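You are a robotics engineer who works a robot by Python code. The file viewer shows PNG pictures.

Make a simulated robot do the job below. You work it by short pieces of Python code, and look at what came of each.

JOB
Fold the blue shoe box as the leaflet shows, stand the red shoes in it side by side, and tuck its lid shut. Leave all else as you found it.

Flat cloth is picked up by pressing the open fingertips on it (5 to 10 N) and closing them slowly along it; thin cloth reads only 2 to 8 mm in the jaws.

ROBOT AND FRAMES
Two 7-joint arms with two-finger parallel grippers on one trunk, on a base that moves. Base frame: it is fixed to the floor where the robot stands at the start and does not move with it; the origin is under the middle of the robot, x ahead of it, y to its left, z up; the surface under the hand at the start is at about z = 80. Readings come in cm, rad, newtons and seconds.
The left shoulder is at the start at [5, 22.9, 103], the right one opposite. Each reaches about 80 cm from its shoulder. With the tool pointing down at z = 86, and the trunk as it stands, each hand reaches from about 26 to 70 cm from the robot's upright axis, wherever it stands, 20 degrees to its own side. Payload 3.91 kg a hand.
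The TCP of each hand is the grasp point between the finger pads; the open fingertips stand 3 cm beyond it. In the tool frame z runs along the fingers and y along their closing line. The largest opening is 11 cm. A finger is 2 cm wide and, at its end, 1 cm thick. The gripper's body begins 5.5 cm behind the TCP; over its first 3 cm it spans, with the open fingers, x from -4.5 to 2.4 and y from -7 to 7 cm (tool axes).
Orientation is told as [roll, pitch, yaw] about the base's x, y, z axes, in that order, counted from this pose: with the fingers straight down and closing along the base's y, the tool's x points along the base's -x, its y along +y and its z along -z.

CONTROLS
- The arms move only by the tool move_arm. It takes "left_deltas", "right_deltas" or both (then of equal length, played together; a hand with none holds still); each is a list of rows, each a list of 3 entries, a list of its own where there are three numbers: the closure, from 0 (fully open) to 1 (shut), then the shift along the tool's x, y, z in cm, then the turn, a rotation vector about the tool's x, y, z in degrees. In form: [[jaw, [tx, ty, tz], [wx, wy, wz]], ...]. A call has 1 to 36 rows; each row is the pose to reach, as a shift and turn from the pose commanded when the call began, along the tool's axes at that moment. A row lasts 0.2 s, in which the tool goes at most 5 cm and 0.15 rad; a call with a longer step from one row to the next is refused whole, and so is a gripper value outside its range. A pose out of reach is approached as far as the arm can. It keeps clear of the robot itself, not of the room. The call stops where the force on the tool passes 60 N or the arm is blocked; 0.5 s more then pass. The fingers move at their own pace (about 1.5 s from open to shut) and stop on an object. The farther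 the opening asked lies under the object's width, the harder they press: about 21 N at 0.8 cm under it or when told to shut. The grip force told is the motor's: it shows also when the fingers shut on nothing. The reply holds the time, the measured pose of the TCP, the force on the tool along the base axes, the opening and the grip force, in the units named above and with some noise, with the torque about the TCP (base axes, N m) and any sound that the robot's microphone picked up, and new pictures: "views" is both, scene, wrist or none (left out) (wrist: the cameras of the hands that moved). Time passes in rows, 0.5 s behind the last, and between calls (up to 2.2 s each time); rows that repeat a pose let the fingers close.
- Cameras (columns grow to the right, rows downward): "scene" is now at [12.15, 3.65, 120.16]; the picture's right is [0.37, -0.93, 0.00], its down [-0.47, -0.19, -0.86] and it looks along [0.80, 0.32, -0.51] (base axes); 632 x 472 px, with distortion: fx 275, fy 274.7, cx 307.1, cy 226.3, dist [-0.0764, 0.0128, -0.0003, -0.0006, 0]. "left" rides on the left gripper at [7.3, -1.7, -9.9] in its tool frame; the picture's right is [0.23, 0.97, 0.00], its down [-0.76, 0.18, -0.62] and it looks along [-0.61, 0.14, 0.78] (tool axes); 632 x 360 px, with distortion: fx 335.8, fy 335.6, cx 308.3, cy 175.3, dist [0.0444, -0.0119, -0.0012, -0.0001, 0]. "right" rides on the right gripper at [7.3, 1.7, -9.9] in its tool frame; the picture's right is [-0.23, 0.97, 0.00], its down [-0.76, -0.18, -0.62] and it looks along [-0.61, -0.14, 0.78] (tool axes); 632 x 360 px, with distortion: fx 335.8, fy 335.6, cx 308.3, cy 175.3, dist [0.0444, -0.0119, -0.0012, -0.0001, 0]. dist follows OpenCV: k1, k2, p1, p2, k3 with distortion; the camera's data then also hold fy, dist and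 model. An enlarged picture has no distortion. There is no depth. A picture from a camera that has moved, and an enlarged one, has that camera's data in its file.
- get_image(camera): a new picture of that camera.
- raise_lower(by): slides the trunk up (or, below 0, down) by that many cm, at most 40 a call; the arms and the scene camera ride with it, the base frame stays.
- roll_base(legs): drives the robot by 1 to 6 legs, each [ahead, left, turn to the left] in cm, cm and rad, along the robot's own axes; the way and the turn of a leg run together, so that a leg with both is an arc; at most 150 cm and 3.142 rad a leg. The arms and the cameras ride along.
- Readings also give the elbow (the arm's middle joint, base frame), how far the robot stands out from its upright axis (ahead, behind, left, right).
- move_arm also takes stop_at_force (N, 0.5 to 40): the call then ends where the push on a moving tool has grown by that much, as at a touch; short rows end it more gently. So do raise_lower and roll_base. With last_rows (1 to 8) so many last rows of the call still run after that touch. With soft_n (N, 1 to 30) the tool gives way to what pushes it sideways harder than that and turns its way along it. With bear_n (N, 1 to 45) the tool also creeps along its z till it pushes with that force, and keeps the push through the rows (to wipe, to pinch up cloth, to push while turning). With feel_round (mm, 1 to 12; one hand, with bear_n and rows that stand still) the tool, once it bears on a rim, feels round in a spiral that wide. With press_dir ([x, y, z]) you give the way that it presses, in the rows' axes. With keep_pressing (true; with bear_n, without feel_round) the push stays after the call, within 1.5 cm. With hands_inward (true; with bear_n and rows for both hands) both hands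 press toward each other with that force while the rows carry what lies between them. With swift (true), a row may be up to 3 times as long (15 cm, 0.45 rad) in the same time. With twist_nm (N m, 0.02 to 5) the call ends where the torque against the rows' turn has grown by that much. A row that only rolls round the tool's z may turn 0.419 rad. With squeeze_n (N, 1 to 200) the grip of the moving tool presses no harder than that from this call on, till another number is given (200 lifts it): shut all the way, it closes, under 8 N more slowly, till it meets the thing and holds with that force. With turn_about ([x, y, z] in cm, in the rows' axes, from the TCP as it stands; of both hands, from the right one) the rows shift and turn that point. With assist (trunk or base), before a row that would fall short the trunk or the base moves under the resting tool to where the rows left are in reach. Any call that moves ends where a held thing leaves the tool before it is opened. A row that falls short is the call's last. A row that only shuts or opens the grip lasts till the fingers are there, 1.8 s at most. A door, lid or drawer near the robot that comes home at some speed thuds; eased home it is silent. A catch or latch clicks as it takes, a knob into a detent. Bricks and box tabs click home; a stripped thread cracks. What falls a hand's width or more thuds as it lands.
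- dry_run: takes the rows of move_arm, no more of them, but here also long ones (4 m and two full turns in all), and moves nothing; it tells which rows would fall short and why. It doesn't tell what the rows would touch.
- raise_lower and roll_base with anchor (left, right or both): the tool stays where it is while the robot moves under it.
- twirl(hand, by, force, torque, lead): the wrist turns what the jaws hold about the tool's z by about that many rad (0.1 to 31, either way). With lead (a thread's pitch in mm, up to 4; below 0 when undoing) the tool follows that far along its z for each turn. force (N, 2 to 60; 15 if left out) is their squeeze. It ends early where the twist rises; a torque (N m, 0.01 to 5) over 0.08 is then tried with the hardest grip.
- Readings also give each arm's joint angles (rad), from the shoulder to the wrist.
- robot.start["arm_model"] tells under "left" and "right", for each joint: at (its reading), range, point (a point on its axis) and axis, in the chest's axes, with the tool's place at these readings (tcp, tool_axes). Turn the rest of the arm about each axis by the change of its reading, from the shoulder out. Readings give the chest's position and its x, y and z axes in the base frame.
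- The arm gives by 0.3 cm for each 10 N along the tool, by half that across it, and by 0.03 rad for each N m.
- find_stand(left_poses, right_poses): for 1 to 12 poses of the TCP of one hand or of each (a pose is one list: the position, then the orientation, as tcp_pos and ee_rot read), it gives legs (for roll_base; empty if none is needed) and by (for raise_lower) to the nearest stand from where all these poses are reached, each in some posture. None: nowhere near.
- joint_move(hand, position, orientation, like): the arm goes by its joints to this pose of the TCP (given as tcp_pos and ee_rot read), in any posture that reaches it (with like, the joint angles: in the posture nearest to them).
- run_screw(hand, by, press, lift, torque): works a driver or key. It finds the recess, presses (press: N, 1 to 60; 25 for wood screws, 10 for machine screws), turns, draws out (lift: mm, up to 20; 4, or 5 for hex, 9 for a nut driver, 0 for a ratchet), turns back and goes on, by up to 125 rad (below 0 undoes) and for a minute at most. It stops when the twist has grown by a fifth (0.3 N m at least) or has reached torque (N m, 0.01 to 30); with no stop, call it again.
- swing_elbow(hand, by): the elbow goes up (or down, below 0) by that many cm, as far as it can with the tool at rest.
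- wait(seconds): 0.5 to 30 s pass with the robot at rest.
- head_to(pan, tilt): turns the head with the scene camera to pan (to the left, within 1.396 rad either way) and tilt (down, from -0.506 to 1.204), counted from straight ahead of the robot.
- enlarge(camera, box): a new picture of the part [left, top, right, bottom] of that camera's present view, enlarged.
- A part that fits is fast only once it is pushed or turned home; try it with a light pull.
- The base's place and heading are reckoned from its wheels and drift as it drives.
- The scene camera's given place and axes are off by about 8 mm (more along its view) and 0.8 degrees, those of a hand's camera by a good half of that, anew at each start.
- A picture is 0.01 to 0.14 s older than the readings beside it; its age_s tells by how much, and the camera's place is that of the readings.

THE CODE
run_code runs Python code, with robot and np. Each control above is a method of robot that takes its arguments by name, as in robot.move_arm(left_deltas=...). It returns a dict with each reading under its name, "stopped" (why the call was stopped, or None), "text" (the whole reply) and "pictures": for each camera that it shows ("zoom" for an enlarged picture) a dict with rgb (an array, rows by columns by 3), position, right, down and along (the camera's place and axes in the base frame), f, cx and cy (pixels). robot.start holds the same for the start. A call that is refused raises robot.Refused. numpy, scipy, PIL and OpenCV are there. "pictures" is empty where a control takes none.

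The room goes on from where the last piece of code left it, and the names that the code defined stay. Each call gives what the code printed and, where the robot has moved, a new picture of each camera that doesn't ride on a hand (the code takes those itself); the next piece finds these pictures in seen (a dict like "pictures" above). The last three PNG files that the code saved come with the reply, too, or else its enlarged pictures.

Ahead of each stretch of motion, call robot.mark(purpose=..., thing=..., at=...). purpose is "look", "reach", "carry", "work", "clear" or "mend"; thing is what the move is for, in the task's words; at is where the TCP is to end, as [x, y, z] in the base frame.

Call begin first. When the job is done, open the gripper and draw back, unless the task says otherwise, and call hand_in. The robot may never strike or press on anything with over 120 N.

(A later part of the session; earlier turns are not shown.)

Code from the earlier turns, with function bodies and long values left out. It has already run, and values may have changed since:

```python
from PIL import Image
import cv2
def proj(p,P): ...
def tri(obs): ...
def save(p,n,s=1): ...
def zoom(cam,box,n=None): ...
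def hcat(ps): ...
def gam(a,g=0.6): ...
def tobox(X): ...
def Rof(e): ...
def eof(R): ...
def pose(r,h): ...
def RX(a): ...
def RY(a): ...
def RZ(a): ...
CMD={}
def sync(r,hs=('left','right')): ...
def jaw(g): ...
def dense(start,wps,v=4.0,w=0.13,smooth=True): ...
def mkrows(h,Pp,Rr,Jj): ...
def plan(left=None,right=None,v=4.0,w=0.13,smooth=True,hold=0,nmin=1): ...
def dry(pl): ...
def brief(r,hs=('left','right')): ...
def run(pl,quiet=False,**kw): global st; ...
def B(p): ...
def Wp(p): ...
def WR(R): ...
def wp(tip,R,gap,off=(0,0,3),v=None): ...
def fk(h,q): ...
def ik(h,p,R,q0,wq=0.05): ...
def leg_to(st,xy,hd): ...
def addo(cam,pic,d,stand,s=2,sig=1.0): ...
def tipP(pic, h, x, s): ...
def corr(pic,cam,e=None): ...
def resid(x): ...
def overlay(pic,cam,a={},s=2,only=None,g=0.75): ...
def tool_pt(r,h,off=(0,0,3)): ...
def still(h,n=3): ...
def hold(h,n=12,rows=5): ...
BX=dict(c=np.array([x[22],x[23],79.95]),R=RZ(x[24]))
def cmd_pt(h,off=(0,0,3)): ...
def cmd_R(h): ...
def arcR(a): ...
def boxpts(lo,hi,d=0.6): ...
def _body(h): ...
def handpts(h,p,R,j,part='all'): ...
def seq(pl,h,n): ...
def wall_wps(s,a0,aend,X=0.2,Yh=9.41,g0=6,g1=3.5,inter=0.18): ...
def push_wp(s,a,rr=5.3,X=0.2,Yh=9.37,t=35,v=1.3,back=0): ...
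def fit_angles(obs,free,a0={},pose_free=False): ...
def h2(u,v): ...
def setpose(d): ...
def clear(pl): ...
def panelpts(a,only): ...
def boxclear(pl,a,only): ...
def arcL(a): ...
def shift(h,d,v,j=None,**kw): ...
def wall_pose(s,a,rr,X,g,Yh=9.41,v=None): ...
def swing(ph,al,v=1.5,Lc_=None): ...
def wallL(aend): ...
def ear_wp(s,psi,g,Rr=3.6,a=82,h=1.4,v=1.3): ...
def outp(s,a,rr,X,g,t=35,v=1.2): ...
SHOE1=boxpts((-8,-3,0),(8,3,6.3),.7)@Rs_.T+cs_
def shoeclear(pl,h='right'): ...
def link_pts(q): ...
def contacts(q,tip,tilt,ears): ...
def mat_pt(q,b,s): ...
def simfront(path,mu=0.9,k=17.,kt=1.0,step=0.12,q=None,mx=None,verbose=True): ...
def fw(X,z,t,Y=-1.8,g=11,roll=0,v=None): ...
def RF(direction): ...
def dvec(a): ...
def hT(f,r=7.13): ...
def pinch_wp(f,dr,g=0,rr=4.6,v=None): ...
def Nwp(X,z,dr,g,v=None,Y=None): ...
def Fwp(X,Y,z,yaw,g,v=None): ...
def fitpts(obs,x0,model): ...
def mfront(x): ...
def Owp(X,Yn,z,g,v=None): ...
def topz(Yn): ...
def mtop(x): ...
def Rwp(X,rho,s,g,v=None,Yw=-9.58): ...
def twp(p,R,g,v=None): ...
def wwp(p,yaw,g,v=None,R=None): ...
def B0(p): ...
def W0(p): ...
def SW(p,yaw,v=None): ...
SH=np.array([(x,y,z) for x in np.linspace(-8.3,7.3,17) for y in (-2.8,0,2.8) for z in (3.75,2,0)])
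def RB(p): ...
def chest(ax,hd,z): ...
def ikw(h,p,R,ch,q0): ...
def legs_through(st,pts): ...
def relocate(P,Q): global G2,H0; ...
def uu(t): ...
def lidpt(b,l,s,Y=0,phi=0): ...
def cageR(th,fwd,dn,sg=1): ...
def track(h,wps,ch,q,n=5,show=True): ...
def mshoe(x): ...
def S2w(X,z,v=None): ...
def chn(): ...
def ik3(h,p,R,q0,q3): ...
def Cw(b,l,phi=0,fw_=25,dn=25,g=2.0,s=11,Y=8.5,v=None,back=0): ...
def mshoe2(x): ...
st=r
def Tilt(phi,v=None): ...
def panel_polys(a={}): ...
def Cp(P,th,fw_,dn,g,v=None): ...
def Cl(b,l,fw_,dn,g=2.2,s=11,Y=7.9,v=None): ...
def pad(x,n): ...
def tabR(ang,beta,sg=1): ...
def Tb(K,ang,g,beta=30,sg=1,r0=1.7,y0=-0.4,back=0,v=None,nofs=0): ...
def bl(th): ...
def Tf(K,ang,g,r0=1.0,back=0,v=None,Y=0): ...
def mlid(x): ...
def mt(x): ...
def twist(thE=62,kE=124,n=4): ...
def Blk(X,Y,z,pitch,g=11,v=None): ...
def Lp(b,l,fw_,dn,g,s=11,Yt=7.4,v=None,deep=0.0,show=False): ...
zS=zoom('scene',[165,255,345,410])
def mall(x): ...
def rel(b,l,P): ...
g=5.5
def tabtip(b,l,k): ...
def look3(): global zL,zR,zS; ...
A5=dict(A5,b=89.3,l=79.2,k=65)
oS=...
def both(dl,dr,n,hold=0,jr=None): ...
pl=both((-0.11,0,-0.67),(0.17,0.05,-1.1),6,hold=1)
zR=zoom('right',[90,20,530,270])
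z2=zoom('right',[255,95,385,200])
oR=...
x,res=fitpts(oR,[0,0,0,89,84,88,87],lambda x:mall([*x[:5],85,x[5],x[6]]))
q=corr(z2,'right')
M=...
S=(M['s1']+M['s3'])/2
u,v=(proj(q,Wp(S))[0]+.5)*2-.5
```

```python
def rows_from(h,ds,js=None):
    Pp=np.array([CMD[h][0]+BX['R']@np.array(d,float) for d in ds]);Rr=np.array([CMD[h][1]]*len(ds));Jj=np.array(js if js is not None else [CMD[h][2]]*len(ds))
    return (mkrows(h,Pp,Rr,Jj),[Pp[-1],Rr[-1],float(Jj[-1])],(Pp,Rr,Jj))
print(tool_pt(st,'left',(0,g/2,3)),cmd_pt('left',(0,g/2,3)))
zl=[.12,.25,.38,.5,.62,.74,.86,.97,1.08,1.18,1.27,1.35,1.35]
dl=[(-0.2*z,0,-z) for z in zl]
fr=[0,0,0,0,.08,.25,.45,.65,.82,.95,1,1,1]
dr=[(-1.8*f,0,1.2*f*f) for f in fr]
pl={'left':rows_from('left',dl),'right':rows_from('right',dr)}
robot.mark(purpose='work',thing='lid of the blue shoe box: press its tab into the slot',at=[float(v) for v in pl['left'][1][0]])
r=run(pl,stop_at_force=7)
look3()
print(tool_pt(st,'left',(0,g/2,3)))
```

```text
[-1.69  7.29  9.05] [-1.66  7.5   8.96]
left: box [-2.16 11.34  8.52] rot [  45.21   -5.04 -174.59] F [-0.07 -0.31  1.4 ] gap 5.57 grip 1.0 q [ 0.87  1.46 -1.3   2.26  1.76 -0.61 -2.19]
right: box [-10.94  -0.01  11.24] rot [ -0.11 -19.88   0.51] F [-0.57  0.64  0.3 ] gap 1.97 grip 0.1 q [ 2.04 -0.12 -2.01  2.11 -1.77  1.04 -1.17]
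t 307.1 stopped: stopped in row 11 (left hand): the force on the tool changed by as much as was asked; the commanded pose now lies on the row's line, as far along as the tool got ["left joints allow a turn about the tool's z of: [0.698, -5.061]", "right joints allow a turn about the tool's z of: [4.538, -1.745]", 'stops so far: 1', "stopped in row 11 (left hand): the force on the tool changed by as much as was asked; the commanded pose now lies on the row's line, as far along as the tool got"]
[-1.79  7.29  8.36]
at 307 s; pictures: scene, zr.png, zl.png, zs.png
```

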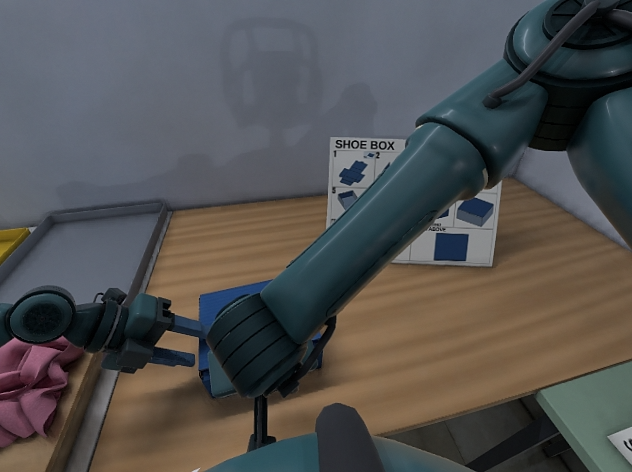

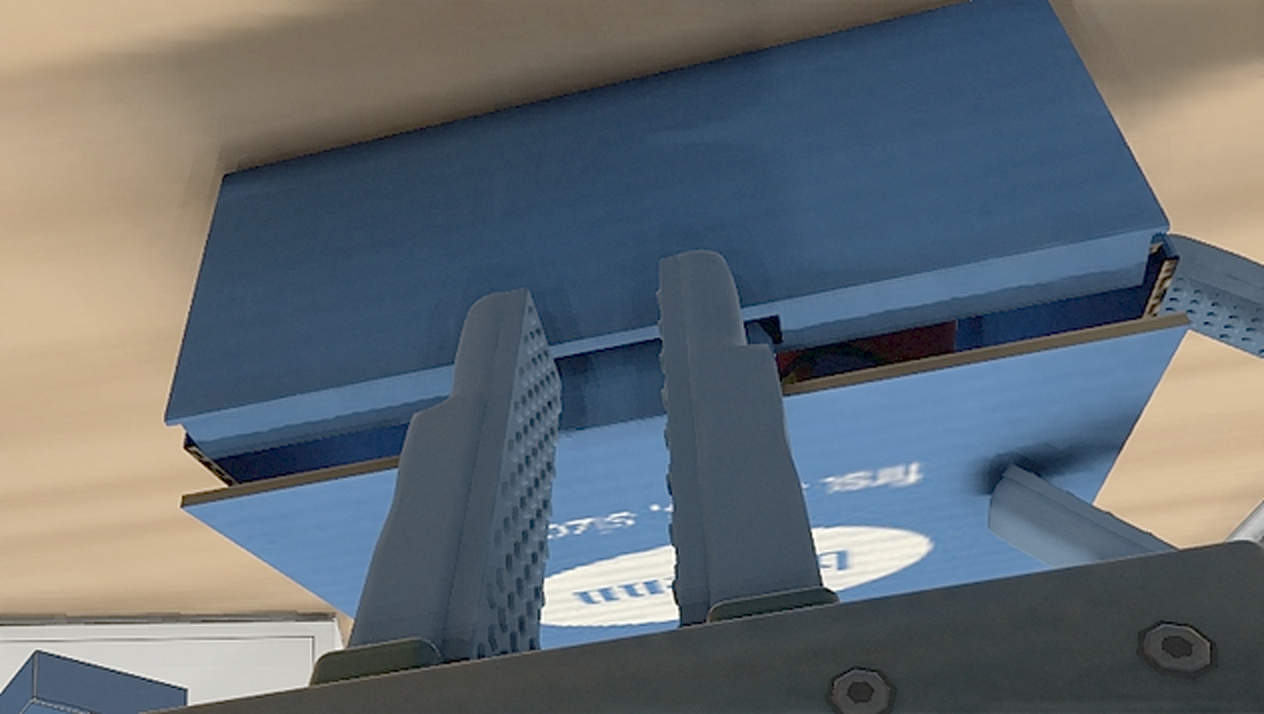

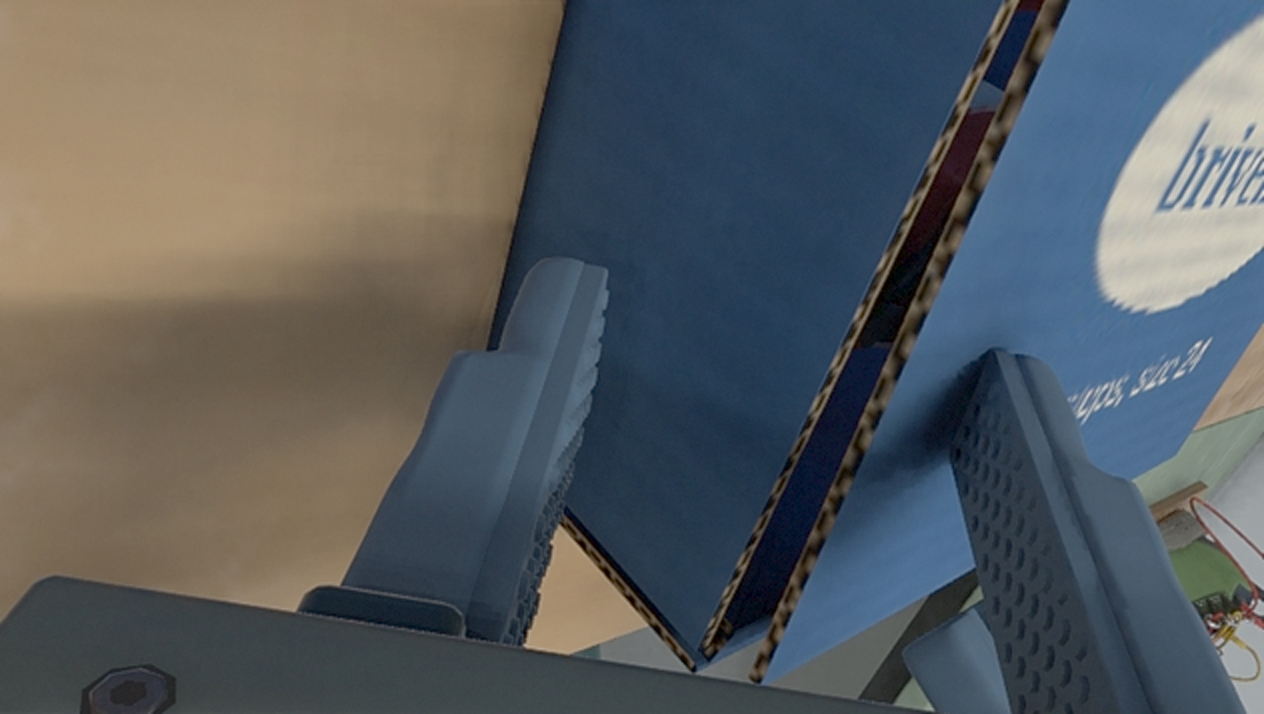

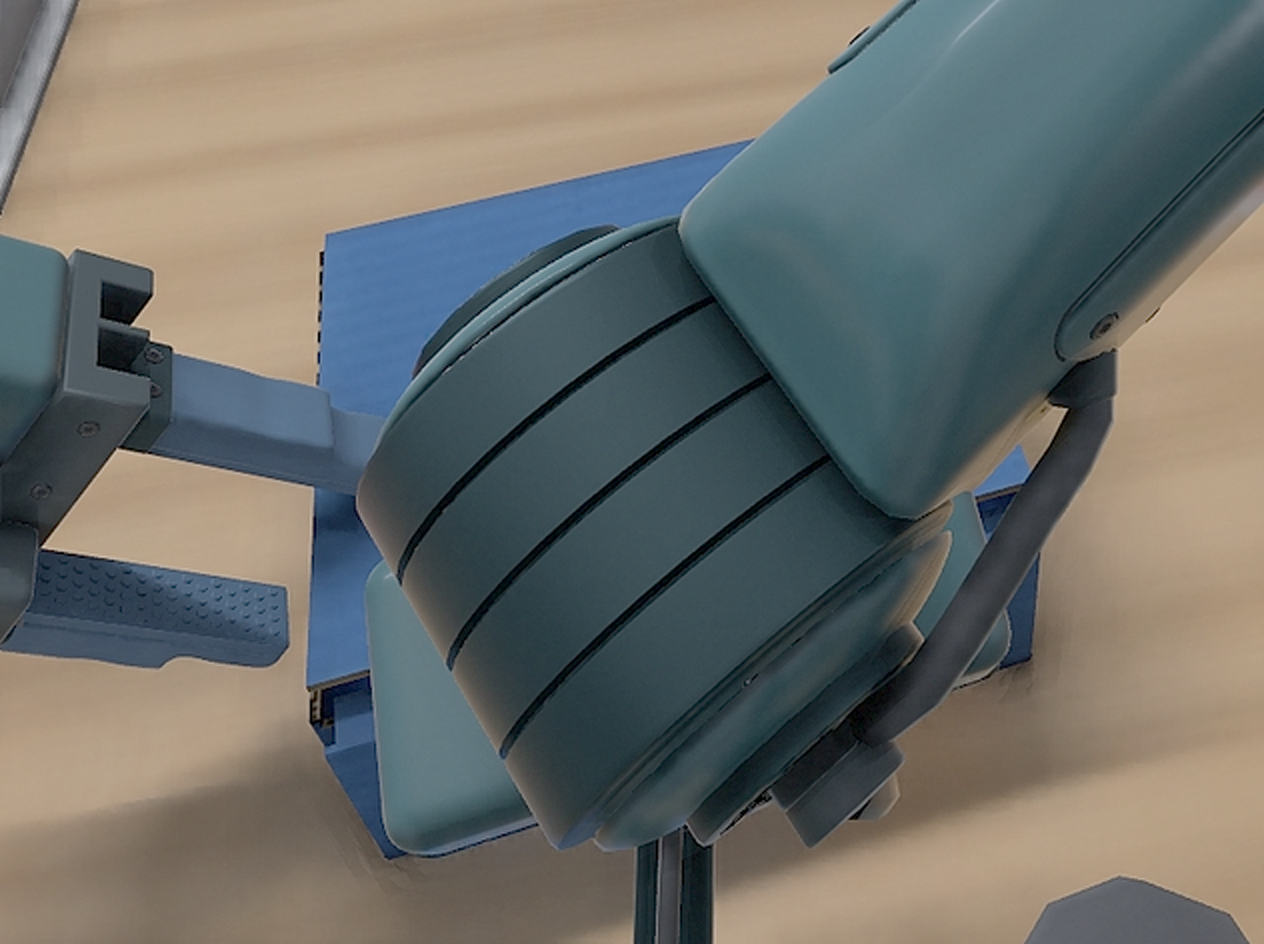

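```python
oR=[(zR,'right',k,h2(*uv)) for k,uv in dict(br=(224,175),tr=(164,420),tl=(1169,226),s1=(778,314),s2=(781,342),Llo=(1189,324),Lli=(1185,312),Lro=(181,506),Lri=(183,495),Klo=(786,395),ir=(218,459),il=(1143,285)).items()]
oS=[(zS,'scene',k,h2(*uv)) for k,uv in dict(br=(1031,659),bl=(388,859),tl=(325,750),hl=(327,235),Llo=(306,686)).items()]
x,res=fitpts(oR+oS,[0,0,0,87,89,88,87],lambda x:mall([*x[:5],85,x[5],x[6]]));print(x,res)
for k in (65,70,75,80,85):
    M=mall([*x[:5],k,x[5],x[6]]);print(k,M['Tlo'].round(2),M['Tli'].round(2))
print({k:M[k].round(2) for k in ['s1','s2','Klm','tl']})
z2=zoom('right',[255,95,385,200]);Image.fromarray(cv2.resize(gam(z2['rgb'],0.45),None,fx=2,fy=2,interpolation=cv2.INTER_CUBIC)).save('z2.png')
z3=zoom('left',[240,120,380,240]);Image.fromarray(cv2.resize(gam(z3['rgb'],0.45),None,fx=2,fy=2,interpolation=cv2.INTER_CUBIC)).save('z3.png')
print(r['text'])
```

```text
[ 0.09  0.14  0.15 86.94 89.45 89.13 79.95] [-2.  -1.4  0.9  0.9  0.1 -1.1  1.3  1.   1.7  0.6  0.5 -1.2 -0.2 -1.1 -0.3  0.5 -0.5  0.3 -1.4  0.7 -3.4  0.  -1.9 -1.2 -1.7 -1.8 -1.5 -0.3 -1.5 -1.1 -2.
 -0.8 -0.6 -1.6]
65 [-8.16  1.98  6.67] [-7.94  1.99  6.55]
70 [-8.    1.99  6.58] [-7.77  1.99  6.48]
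75 [-7.83  1.99  6.5 ] [-7.59  1.99  6.42]
80 [-7.65  1.99  6.44] [-7.4   1.99  6.38]
85 [-7.46  1.99  6.39] [-7.22  1.99  6.35]
{'s1': array([-7.77,  2.83,  7.41]), 's2': array([-7.1 ,  2.83,  7.53]), 'Klm': array([-7.02,  2.62,  8.51]), 'tl': array([-8.04,  9.52,  7.25])}
time: 307.1
left_tcp_pos: [64.88, 19.54, 88.47]
left_ee_rot: [0.789, -0.088, 3.13]
left_ft_force: [-0.1, -0.3, 1.4]
left_moment: [-0.09, -0.01, 0.04]
left_finger_gap: 5.57
left_gripper_force: 1.0
left_joint angles: [0.869, 1.459, -1.302, 2.264, 1.763, -0.611, -2.194]
left_elbow: [55.54, 59.67, 110.52]
right_tcp_pos: [54.95, 9.18, 91.19]
right_ee_rot: [-0.002, -0.347, -0.097]
right_ft_force: [-0.5, 0.7, 0.3]
right_moment: [0.01, -0.02, -0.01]
right_finger_gap: 1.97
right_gripper_force: 0.1
right_joint angles: [2.037, -0.122, -2.009, 2.11, -1.766, 1.037, -1.169]
right_elbow: [48.86, -14.46, 126.59]
left joints allow a turn about the tool's z of: [0.698, -5.061]
right joints allow a turn about the tool's z of: [4.538, -1.745]
trunk travel left (down, up): [-35.7, 14.6]
robot x, y, heading: [25.7, 14.01, -0.41]
stands out: [40.3, 29.5, 59.8, 29.5]
chest position: [25.37, 14.43, 113.68]
chest axes: [[0.9173, -0.3981, 0.0002], [0.3981, 0.9173, 0.0001], [-0.0002, 0.0, 1.0]]
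head pan, tilt: [-0.002, 0.649]
stops so far: 1
stopped in row 11 (left hand): the force on the tool changed by as much as was asked; the commanded pose now lies on the row's line, as far along as the tool got
at 307 s; pictures: z2.png, z3.png
```

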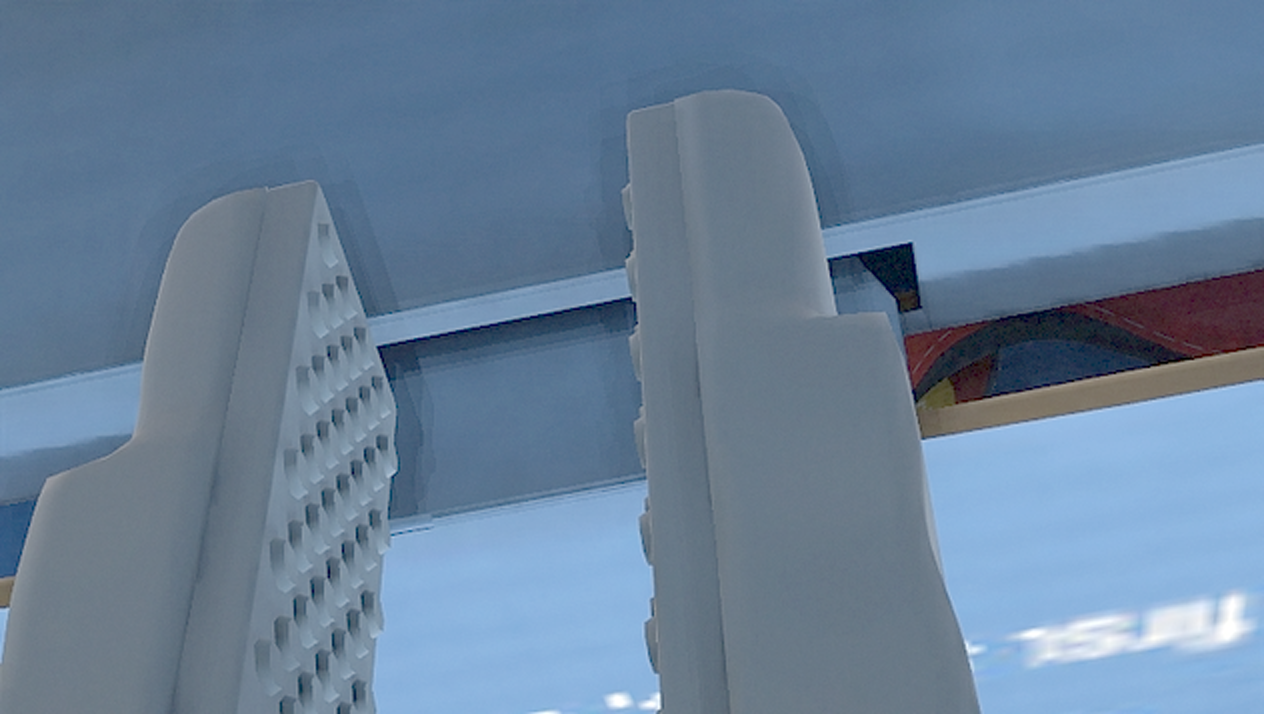

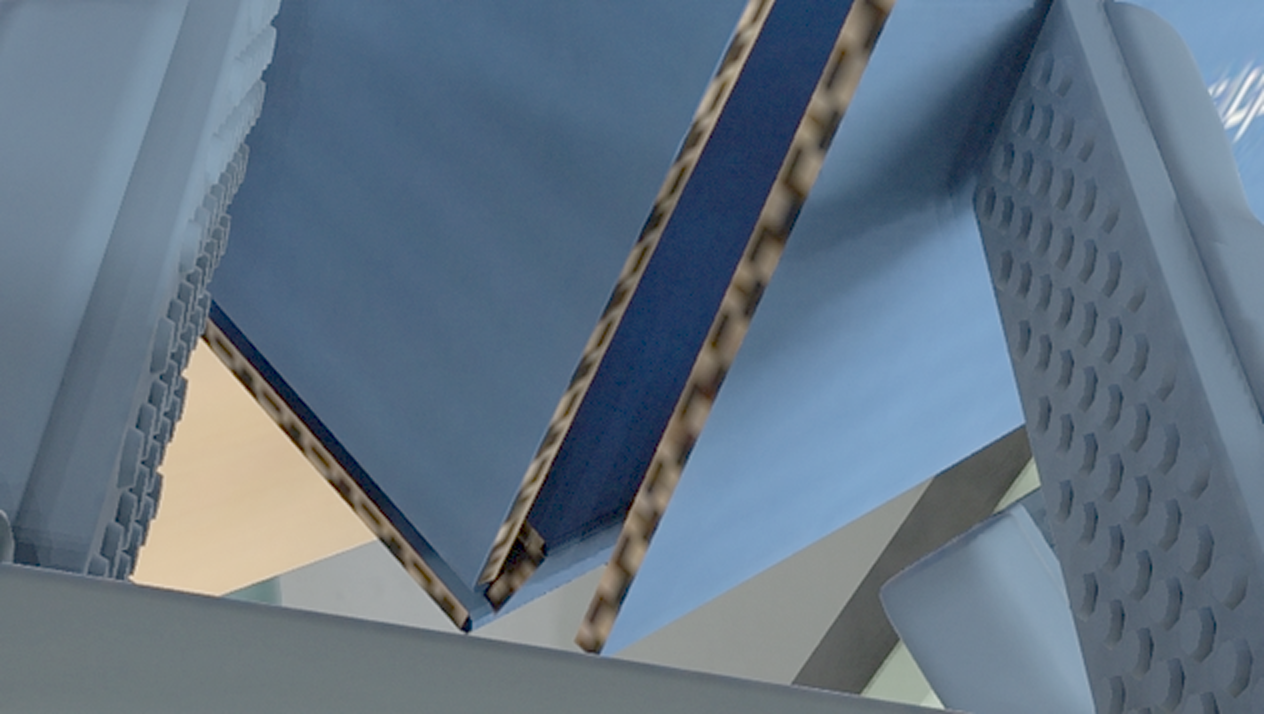

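```python
print(tool_pt(st,'left',(0,g/2,3)),cmd_pt('left',(0,g/2,3)))
dl=[(-.1,0,-.1),(-.22,0,-.2),(-.35,0,-.3),(-.48,0,-.4),(-.6,0,-.5),(-.7,0,-.6),(-.77,0,-.7),(-.8,0,-.78),(-.8,0,-.82),(-.8,0,-.82)]
pl={'left':rows_from('left',dl)}
robot.mark(purpose='work',thing='lid of the blue shoe box: press it home',at=[float(v) for v in pl['left'][1][0]])
r=run(pl,stop_at_force=16)
look3()
print(tool_pt(st,'left',(0,g/2,3)))
```

```text
[-1.79  7.29  8.36] [-1.79  7.29  8.36]
left: box [-2.88 11.44  8.18] rot [  46.07   -4.81 -174.42] F [ 2.82  0.9  10.6 ] gap 5.71 grip 3.7 q [ 0.84  1.47 -1.31  2.28  1.75 -0.57 -2.2 ]
t 309.2 stopped: None ["left joints allow a turn about the tool's z of: [0.698, -5.061]", 'heard: click', 'stops so far: 1']
[-2.49  7.39  8.08]
at 309 s; pictures: scene, zr.png, zl.png, zs.png
```

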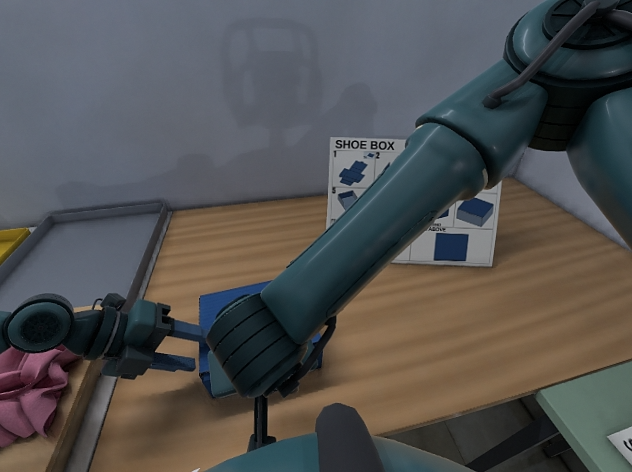

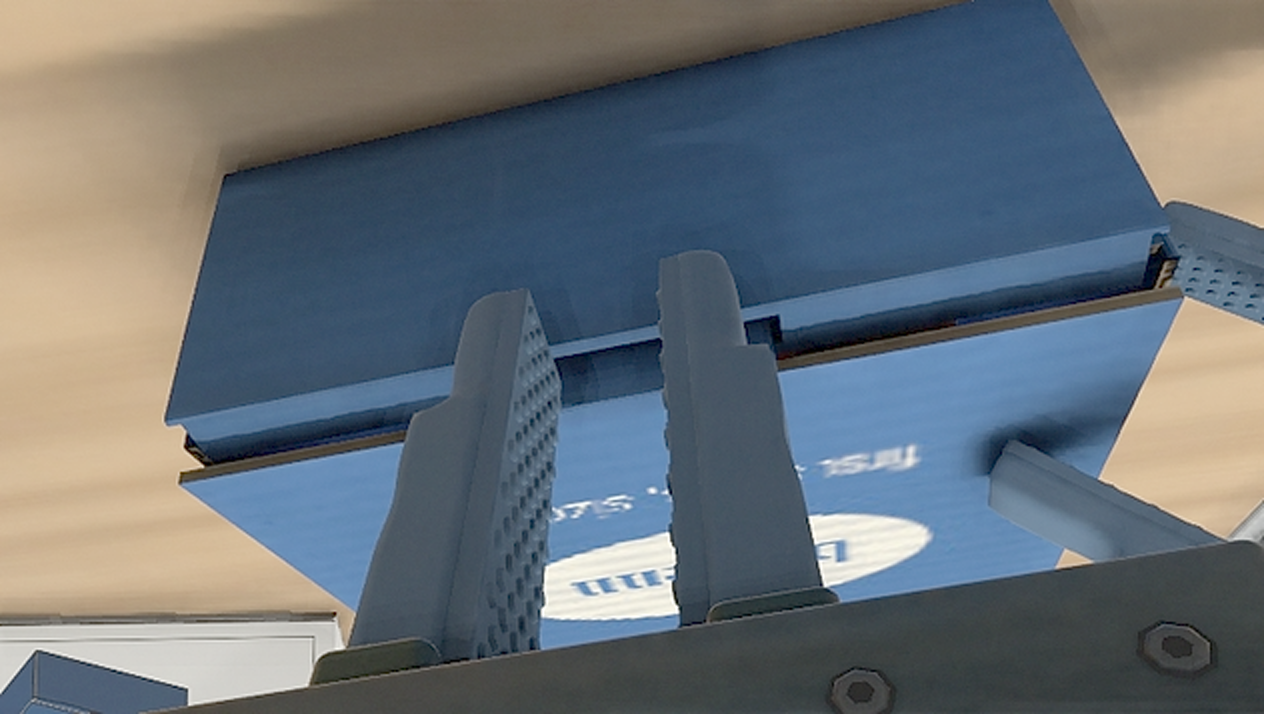

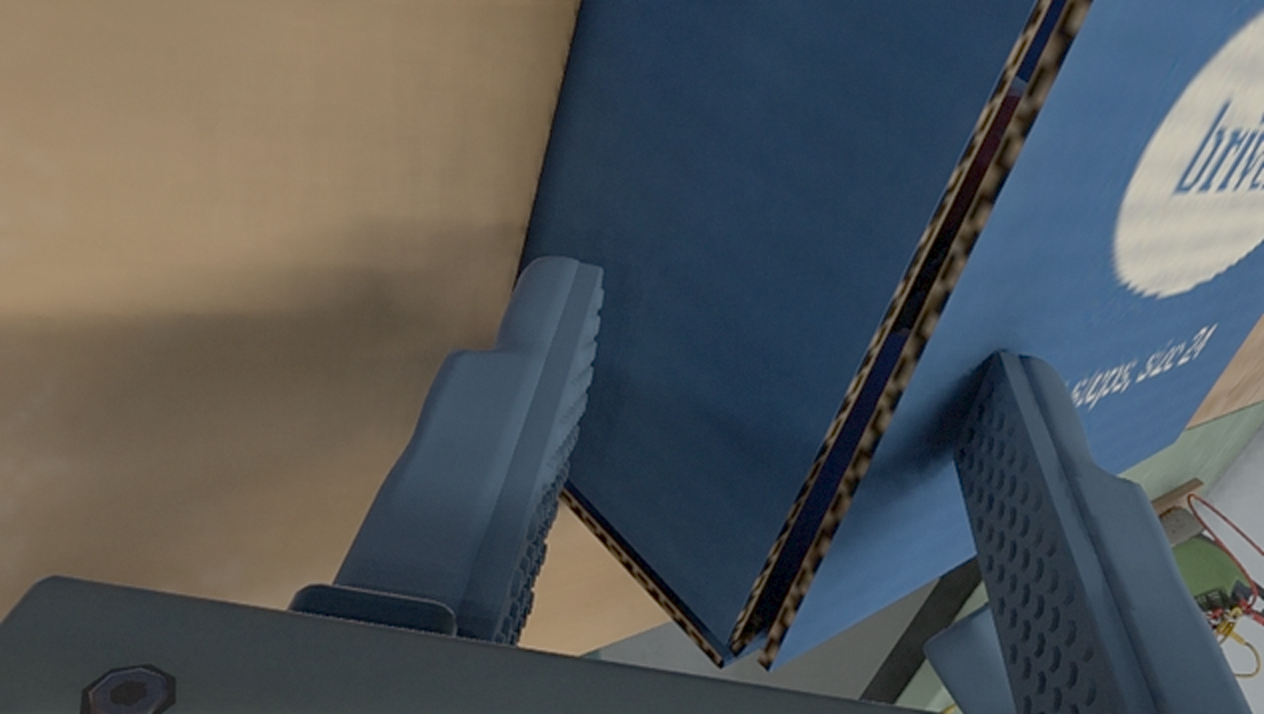

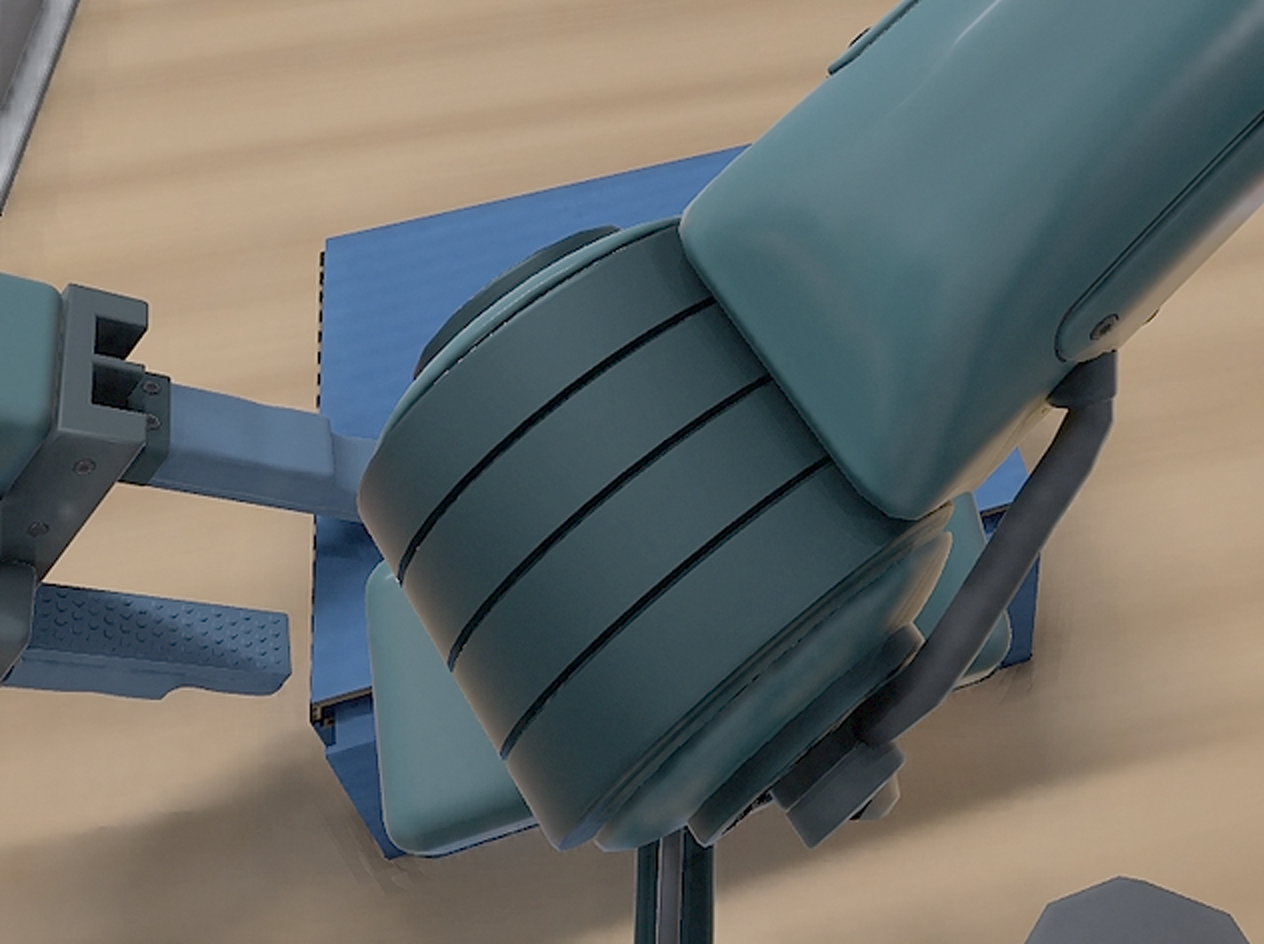

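```python
oR=[(zR,'right',k,h2(*uv)) for k,uv in dict(br=(224,175),tr=(164,420),tl=(1169,226),s1=(778,314),s2=(781,342),Llo=(1184,297),Lli=(1180,286),Lro=(178,484),Lri=(180,473),Klo=(780,370),il=(1143,285)).items()]
oS=[(zS,'scene',k,h2(*uv)) for k,uv in dict(br=(1031,659),bl=(388,859),tl=(325,750),hl=(327,240),Llo=(311,704)).items()]
x,res=fitpts(oR+oS,[0,0,0,87,89,88,87],lambda x:mall([*x[:5],85,x[5],x[6]]));print(x,res)
M=mall([*x[:5],76,x[5],x[6]]);print({k:M[k].round(2) for k in ['s1','s2','Klm','tl','Tlo','Tli']})
pL=robot.get_image(camera='left')['pictures']['left'];Image.fromarray(cv2.resize(gam(pL['rgb'],0.6),None,fx=2,fy=2,interpolation=cv2.INTER_CUBIC)).save('l.png')
z2=zoom('right',[255,95,385,200]);Image.fromarray(cv2.resize(gam(z2['rgb'],0.45),None,fx=2,fy=2,interpolation=cv2.INTER_CUBIC)).save('z2.png')
z3=zoom('left',[240,120,380,240]);Image.fromarray(cv2.resize(gam(z3['rgb'],0.45),None,fx=2,fy=2,interpolation=cv2.INTER_CUBIC)).save('z3.png')
print({k:v.round(2).tolist() for k,v in panel_polys(A5).items() if k in('eL','sL','i')})
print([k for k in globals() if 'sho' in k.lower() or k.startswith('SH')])
```

```text
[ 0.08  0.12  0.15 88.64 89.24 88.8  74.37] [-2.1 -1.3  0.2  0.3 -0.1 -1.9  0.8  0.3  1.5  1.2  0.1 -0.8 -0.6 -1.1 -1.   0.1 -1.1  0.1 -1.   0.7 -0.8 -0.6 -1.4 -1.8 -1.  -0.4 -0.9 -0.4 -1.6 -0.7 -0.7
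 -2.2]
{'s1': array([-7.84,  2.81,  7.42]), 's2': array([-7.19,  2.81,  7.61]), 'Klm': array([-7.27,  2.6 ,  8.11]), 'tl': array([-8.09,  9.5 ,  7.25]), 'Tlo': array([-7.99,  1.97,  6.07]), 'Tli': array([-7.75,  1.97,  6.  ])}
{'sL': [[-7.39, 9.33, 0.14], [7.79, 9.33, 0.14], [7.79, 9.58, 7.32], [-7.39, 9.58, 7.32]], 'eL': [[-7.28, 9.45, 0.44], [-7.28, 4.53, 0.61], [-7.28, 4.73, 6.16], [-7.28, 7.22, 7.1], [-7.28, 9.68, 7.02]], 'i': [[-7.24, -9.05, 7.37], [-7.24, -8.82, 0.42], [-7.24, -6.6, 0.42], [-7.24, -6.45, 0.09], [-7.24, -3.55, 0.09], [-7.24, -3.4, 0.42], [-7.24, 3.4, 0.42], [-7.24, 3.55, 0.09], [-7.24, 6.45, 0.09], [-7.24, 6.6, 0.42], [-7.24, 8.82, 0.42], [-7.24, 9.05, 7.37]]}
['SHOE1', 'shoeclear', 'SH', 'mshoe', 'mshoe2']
at 309 s; pictures: l.png, z2.png, z3.png
```

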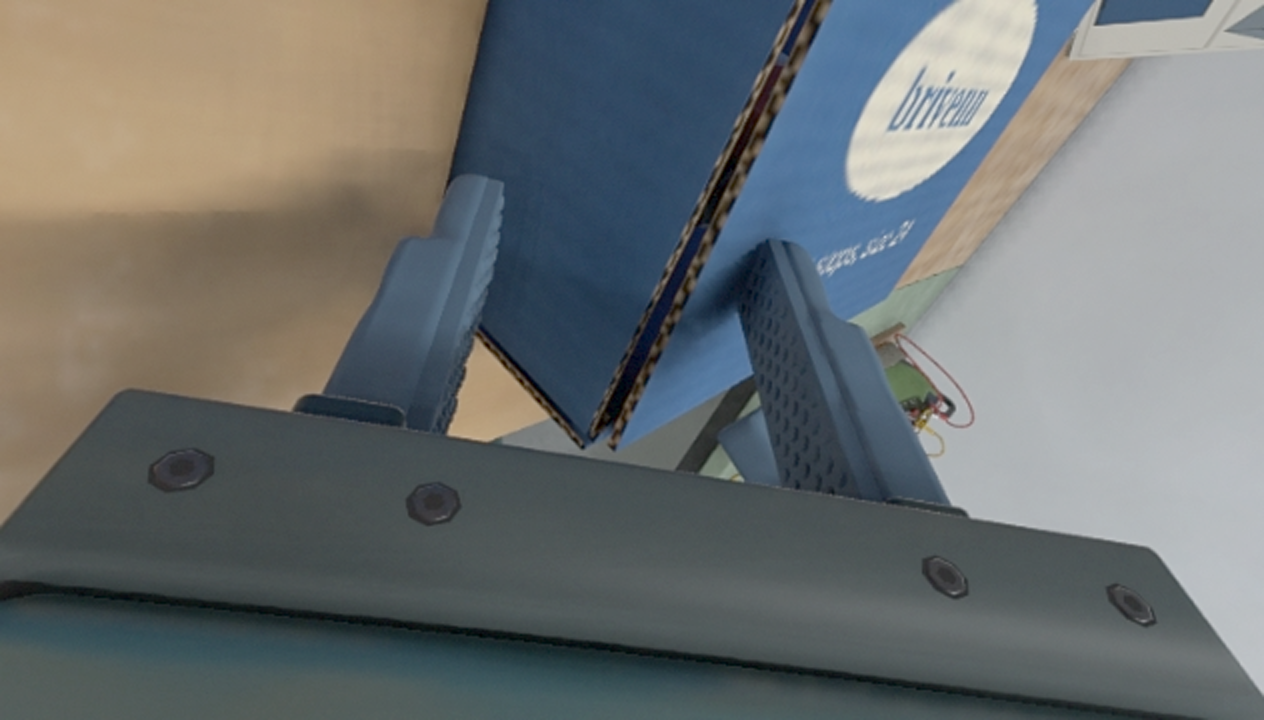

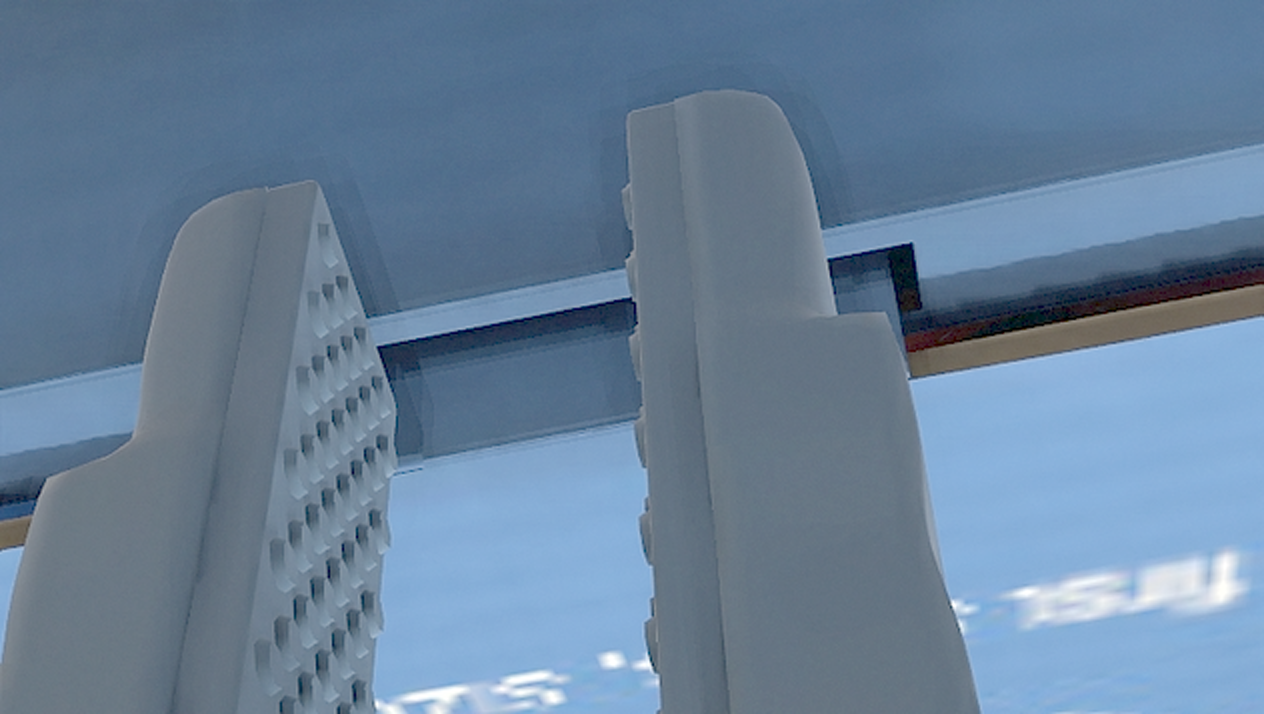

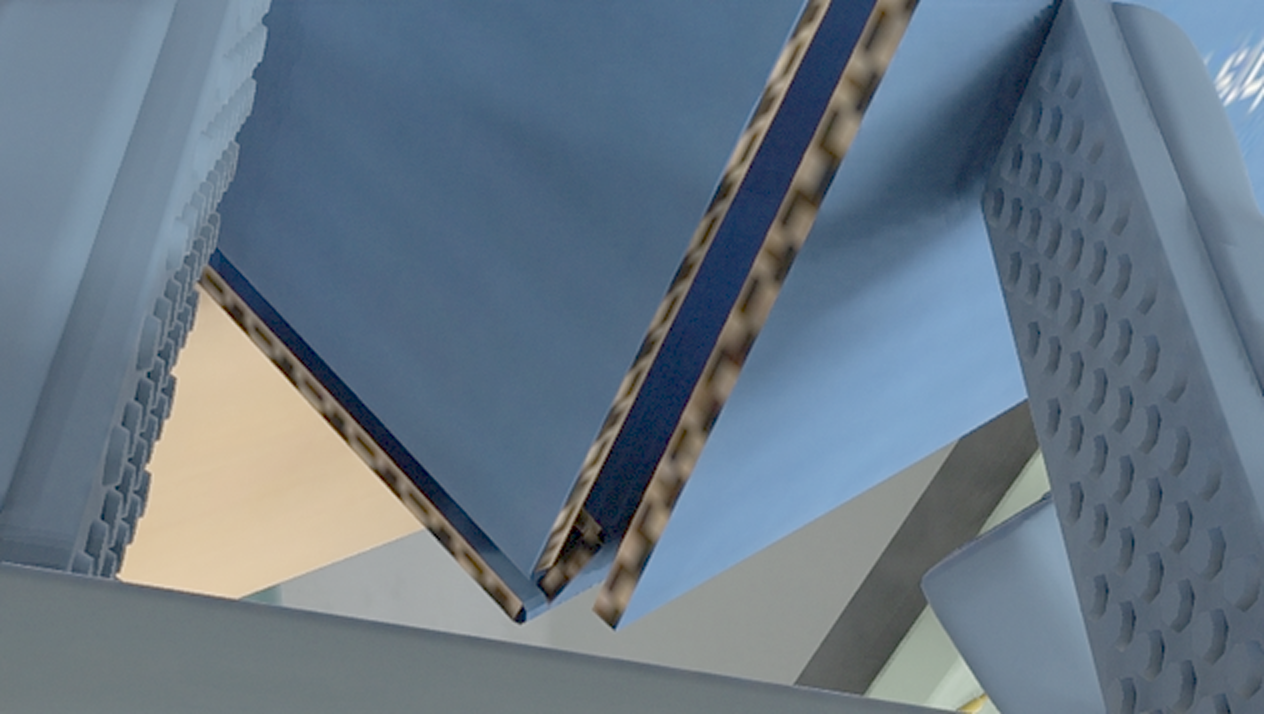

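```python
print(SH if not isinstance(SH,np.ndarray) else (SH.shape,SH.min(0),SH.max(0)))
print(SHOE1 if not isinstance(SHOE1,np.ndarray) else (SHOE1.shape,SHOE1.min(0),SHOE1.max(0)))
z4=zoom('left',[330,0,450,90]);Image.fromarray(cv2.resize(gam(z4['rgb'],0.4),None,fx=2,fy=2,interpolation=cv2.INTER_CUBIC)).save('z4.png')
z5=zoom('right',[420,90,520,160]);Image.fromarray(cv2.resize(gam(z5['rgb'],0.45),None,fx=2,fy=2,interpolation=cv2.INTER_CUBIC)).save('z5.png')
z6=zoom('right',[130,140,230,210]);Image.fromarray(cv2.resize(gam(z6['rgb'],0.45),None,fx=2,fy=2,interpolation=cv2.INTER_CUBIC)).save('z6.png')
```

```text
((153, 3), array([-8.3, -2.8,  0. ]), array([7.3 , 2.8 , 3.75]))
((992, 3), array([ 47.08, -21.51,  79.95]), array([ 63.38, -14.68,  86.25]))
at 309 s; pictures: z4.png, z5.png, z6.png
```

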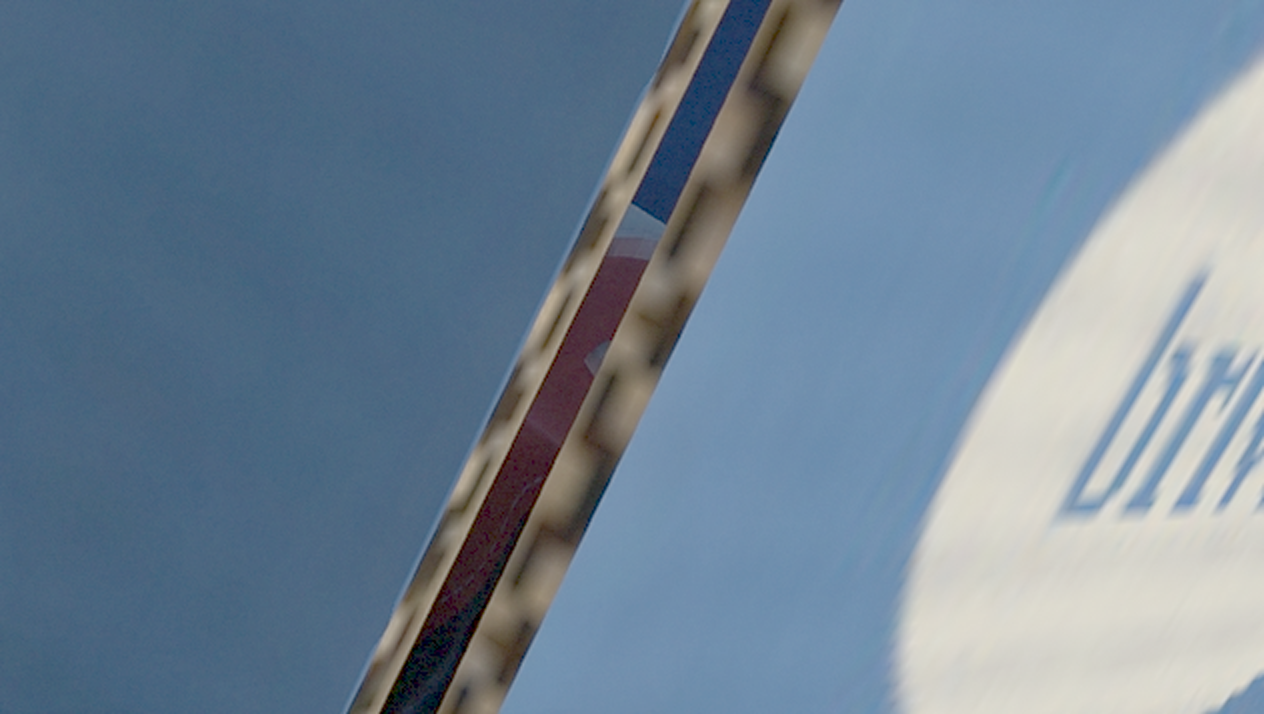

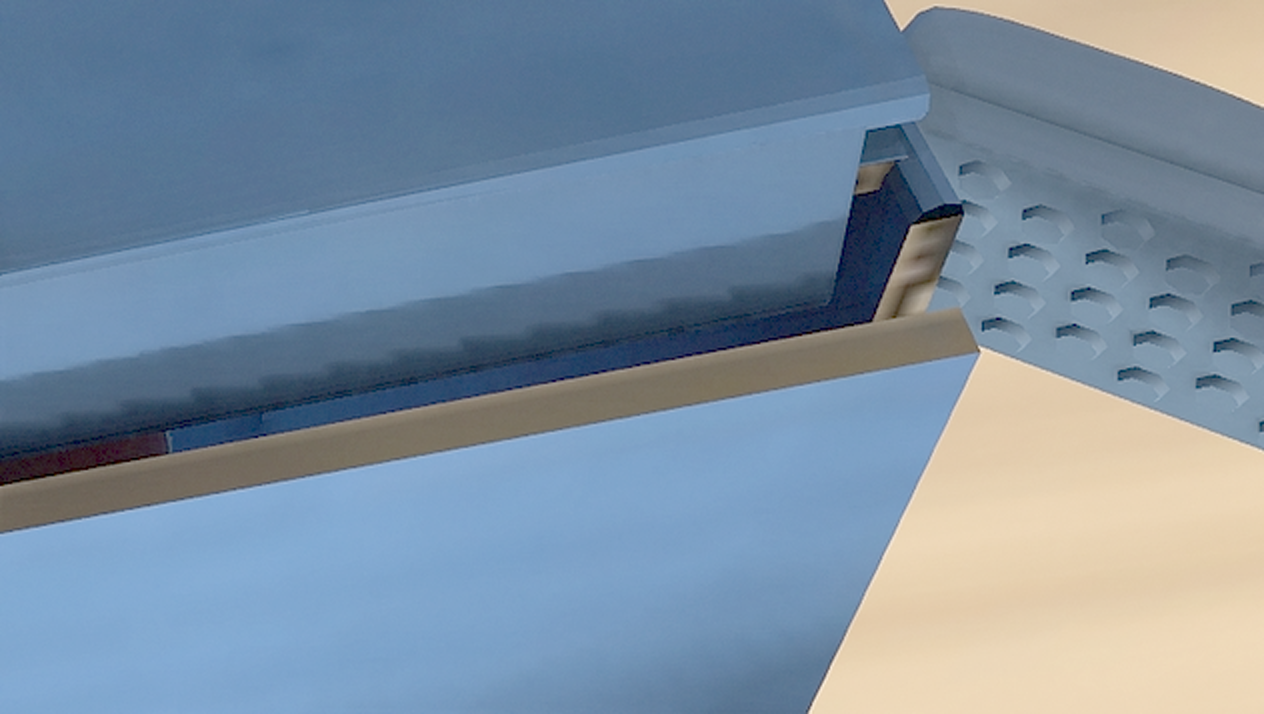

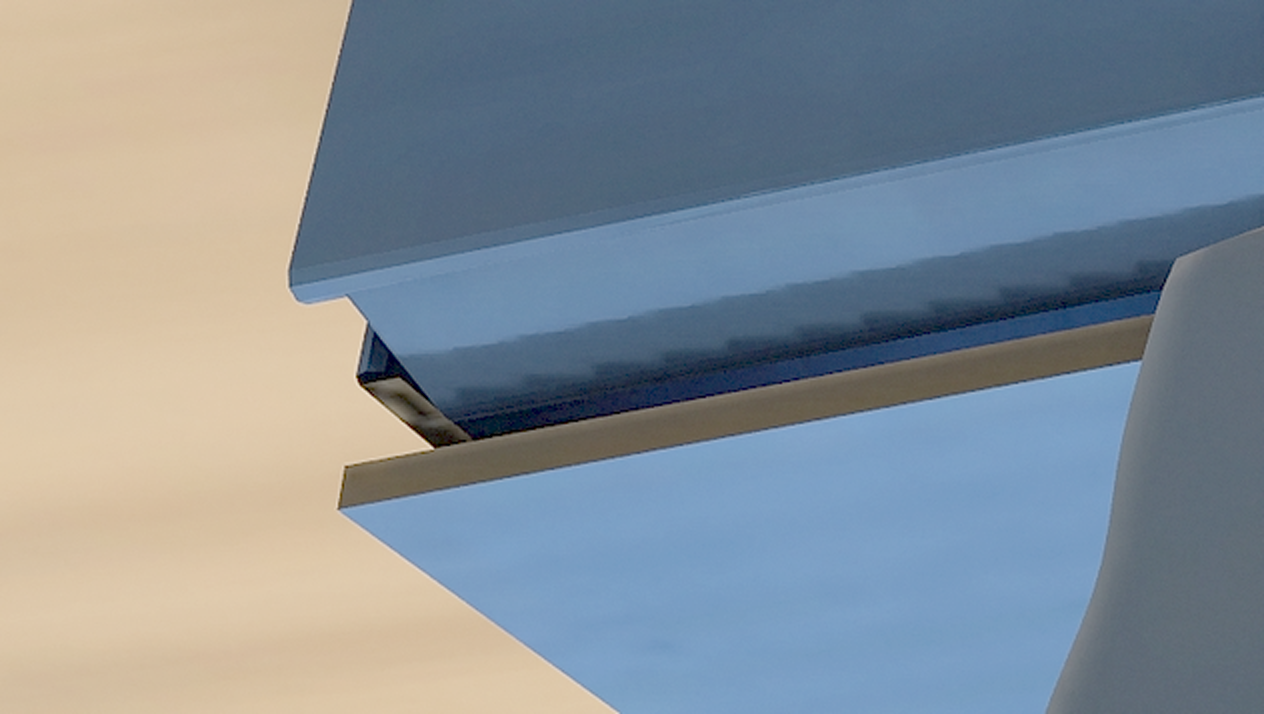

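```python
print(tool_pt(st,'left',(0,g/2,3)),cmd_pt('left',(0,g/2,3)))
dl=[(-.1,0,0),(-.2,0,-.04),(-.3,0,-.09),(-.38,0,-.14),(-.42,0,-.18),(-.42,0,-.18),(-.42,0,-.18)]
pl={'left':rows_from('left',dl)}
robot.mark(purpose='work',thing='lid of the blue shoe box: press it home',at=[float(v) for v in pl['left'][1][0]])
r=run(pl)
look3()
print(tool_pt(st,'left',(0,g/2,3)))
```

```text
[-2.49  7.39  8.08] [-2.59  7.29  7.54]
left: box [-3.14 11.53  7.97] rot [  46.41   -4.58 -174.02] F [ 4.66  1.6  12.3 ] gap 5.7 grip 3.8 q [ 0.84  1.48 -1.32  2.29  1.73 -0.55 -2.19]
t 310.7 stopped: None ["left joints allow a turn about the tool's z of: [0.698, -5.061]", 'stops so far: 1']
[-2.73  7.48  7.89]
at 311 s; pictures: scene, zr.png, zl.png, zs.png
```

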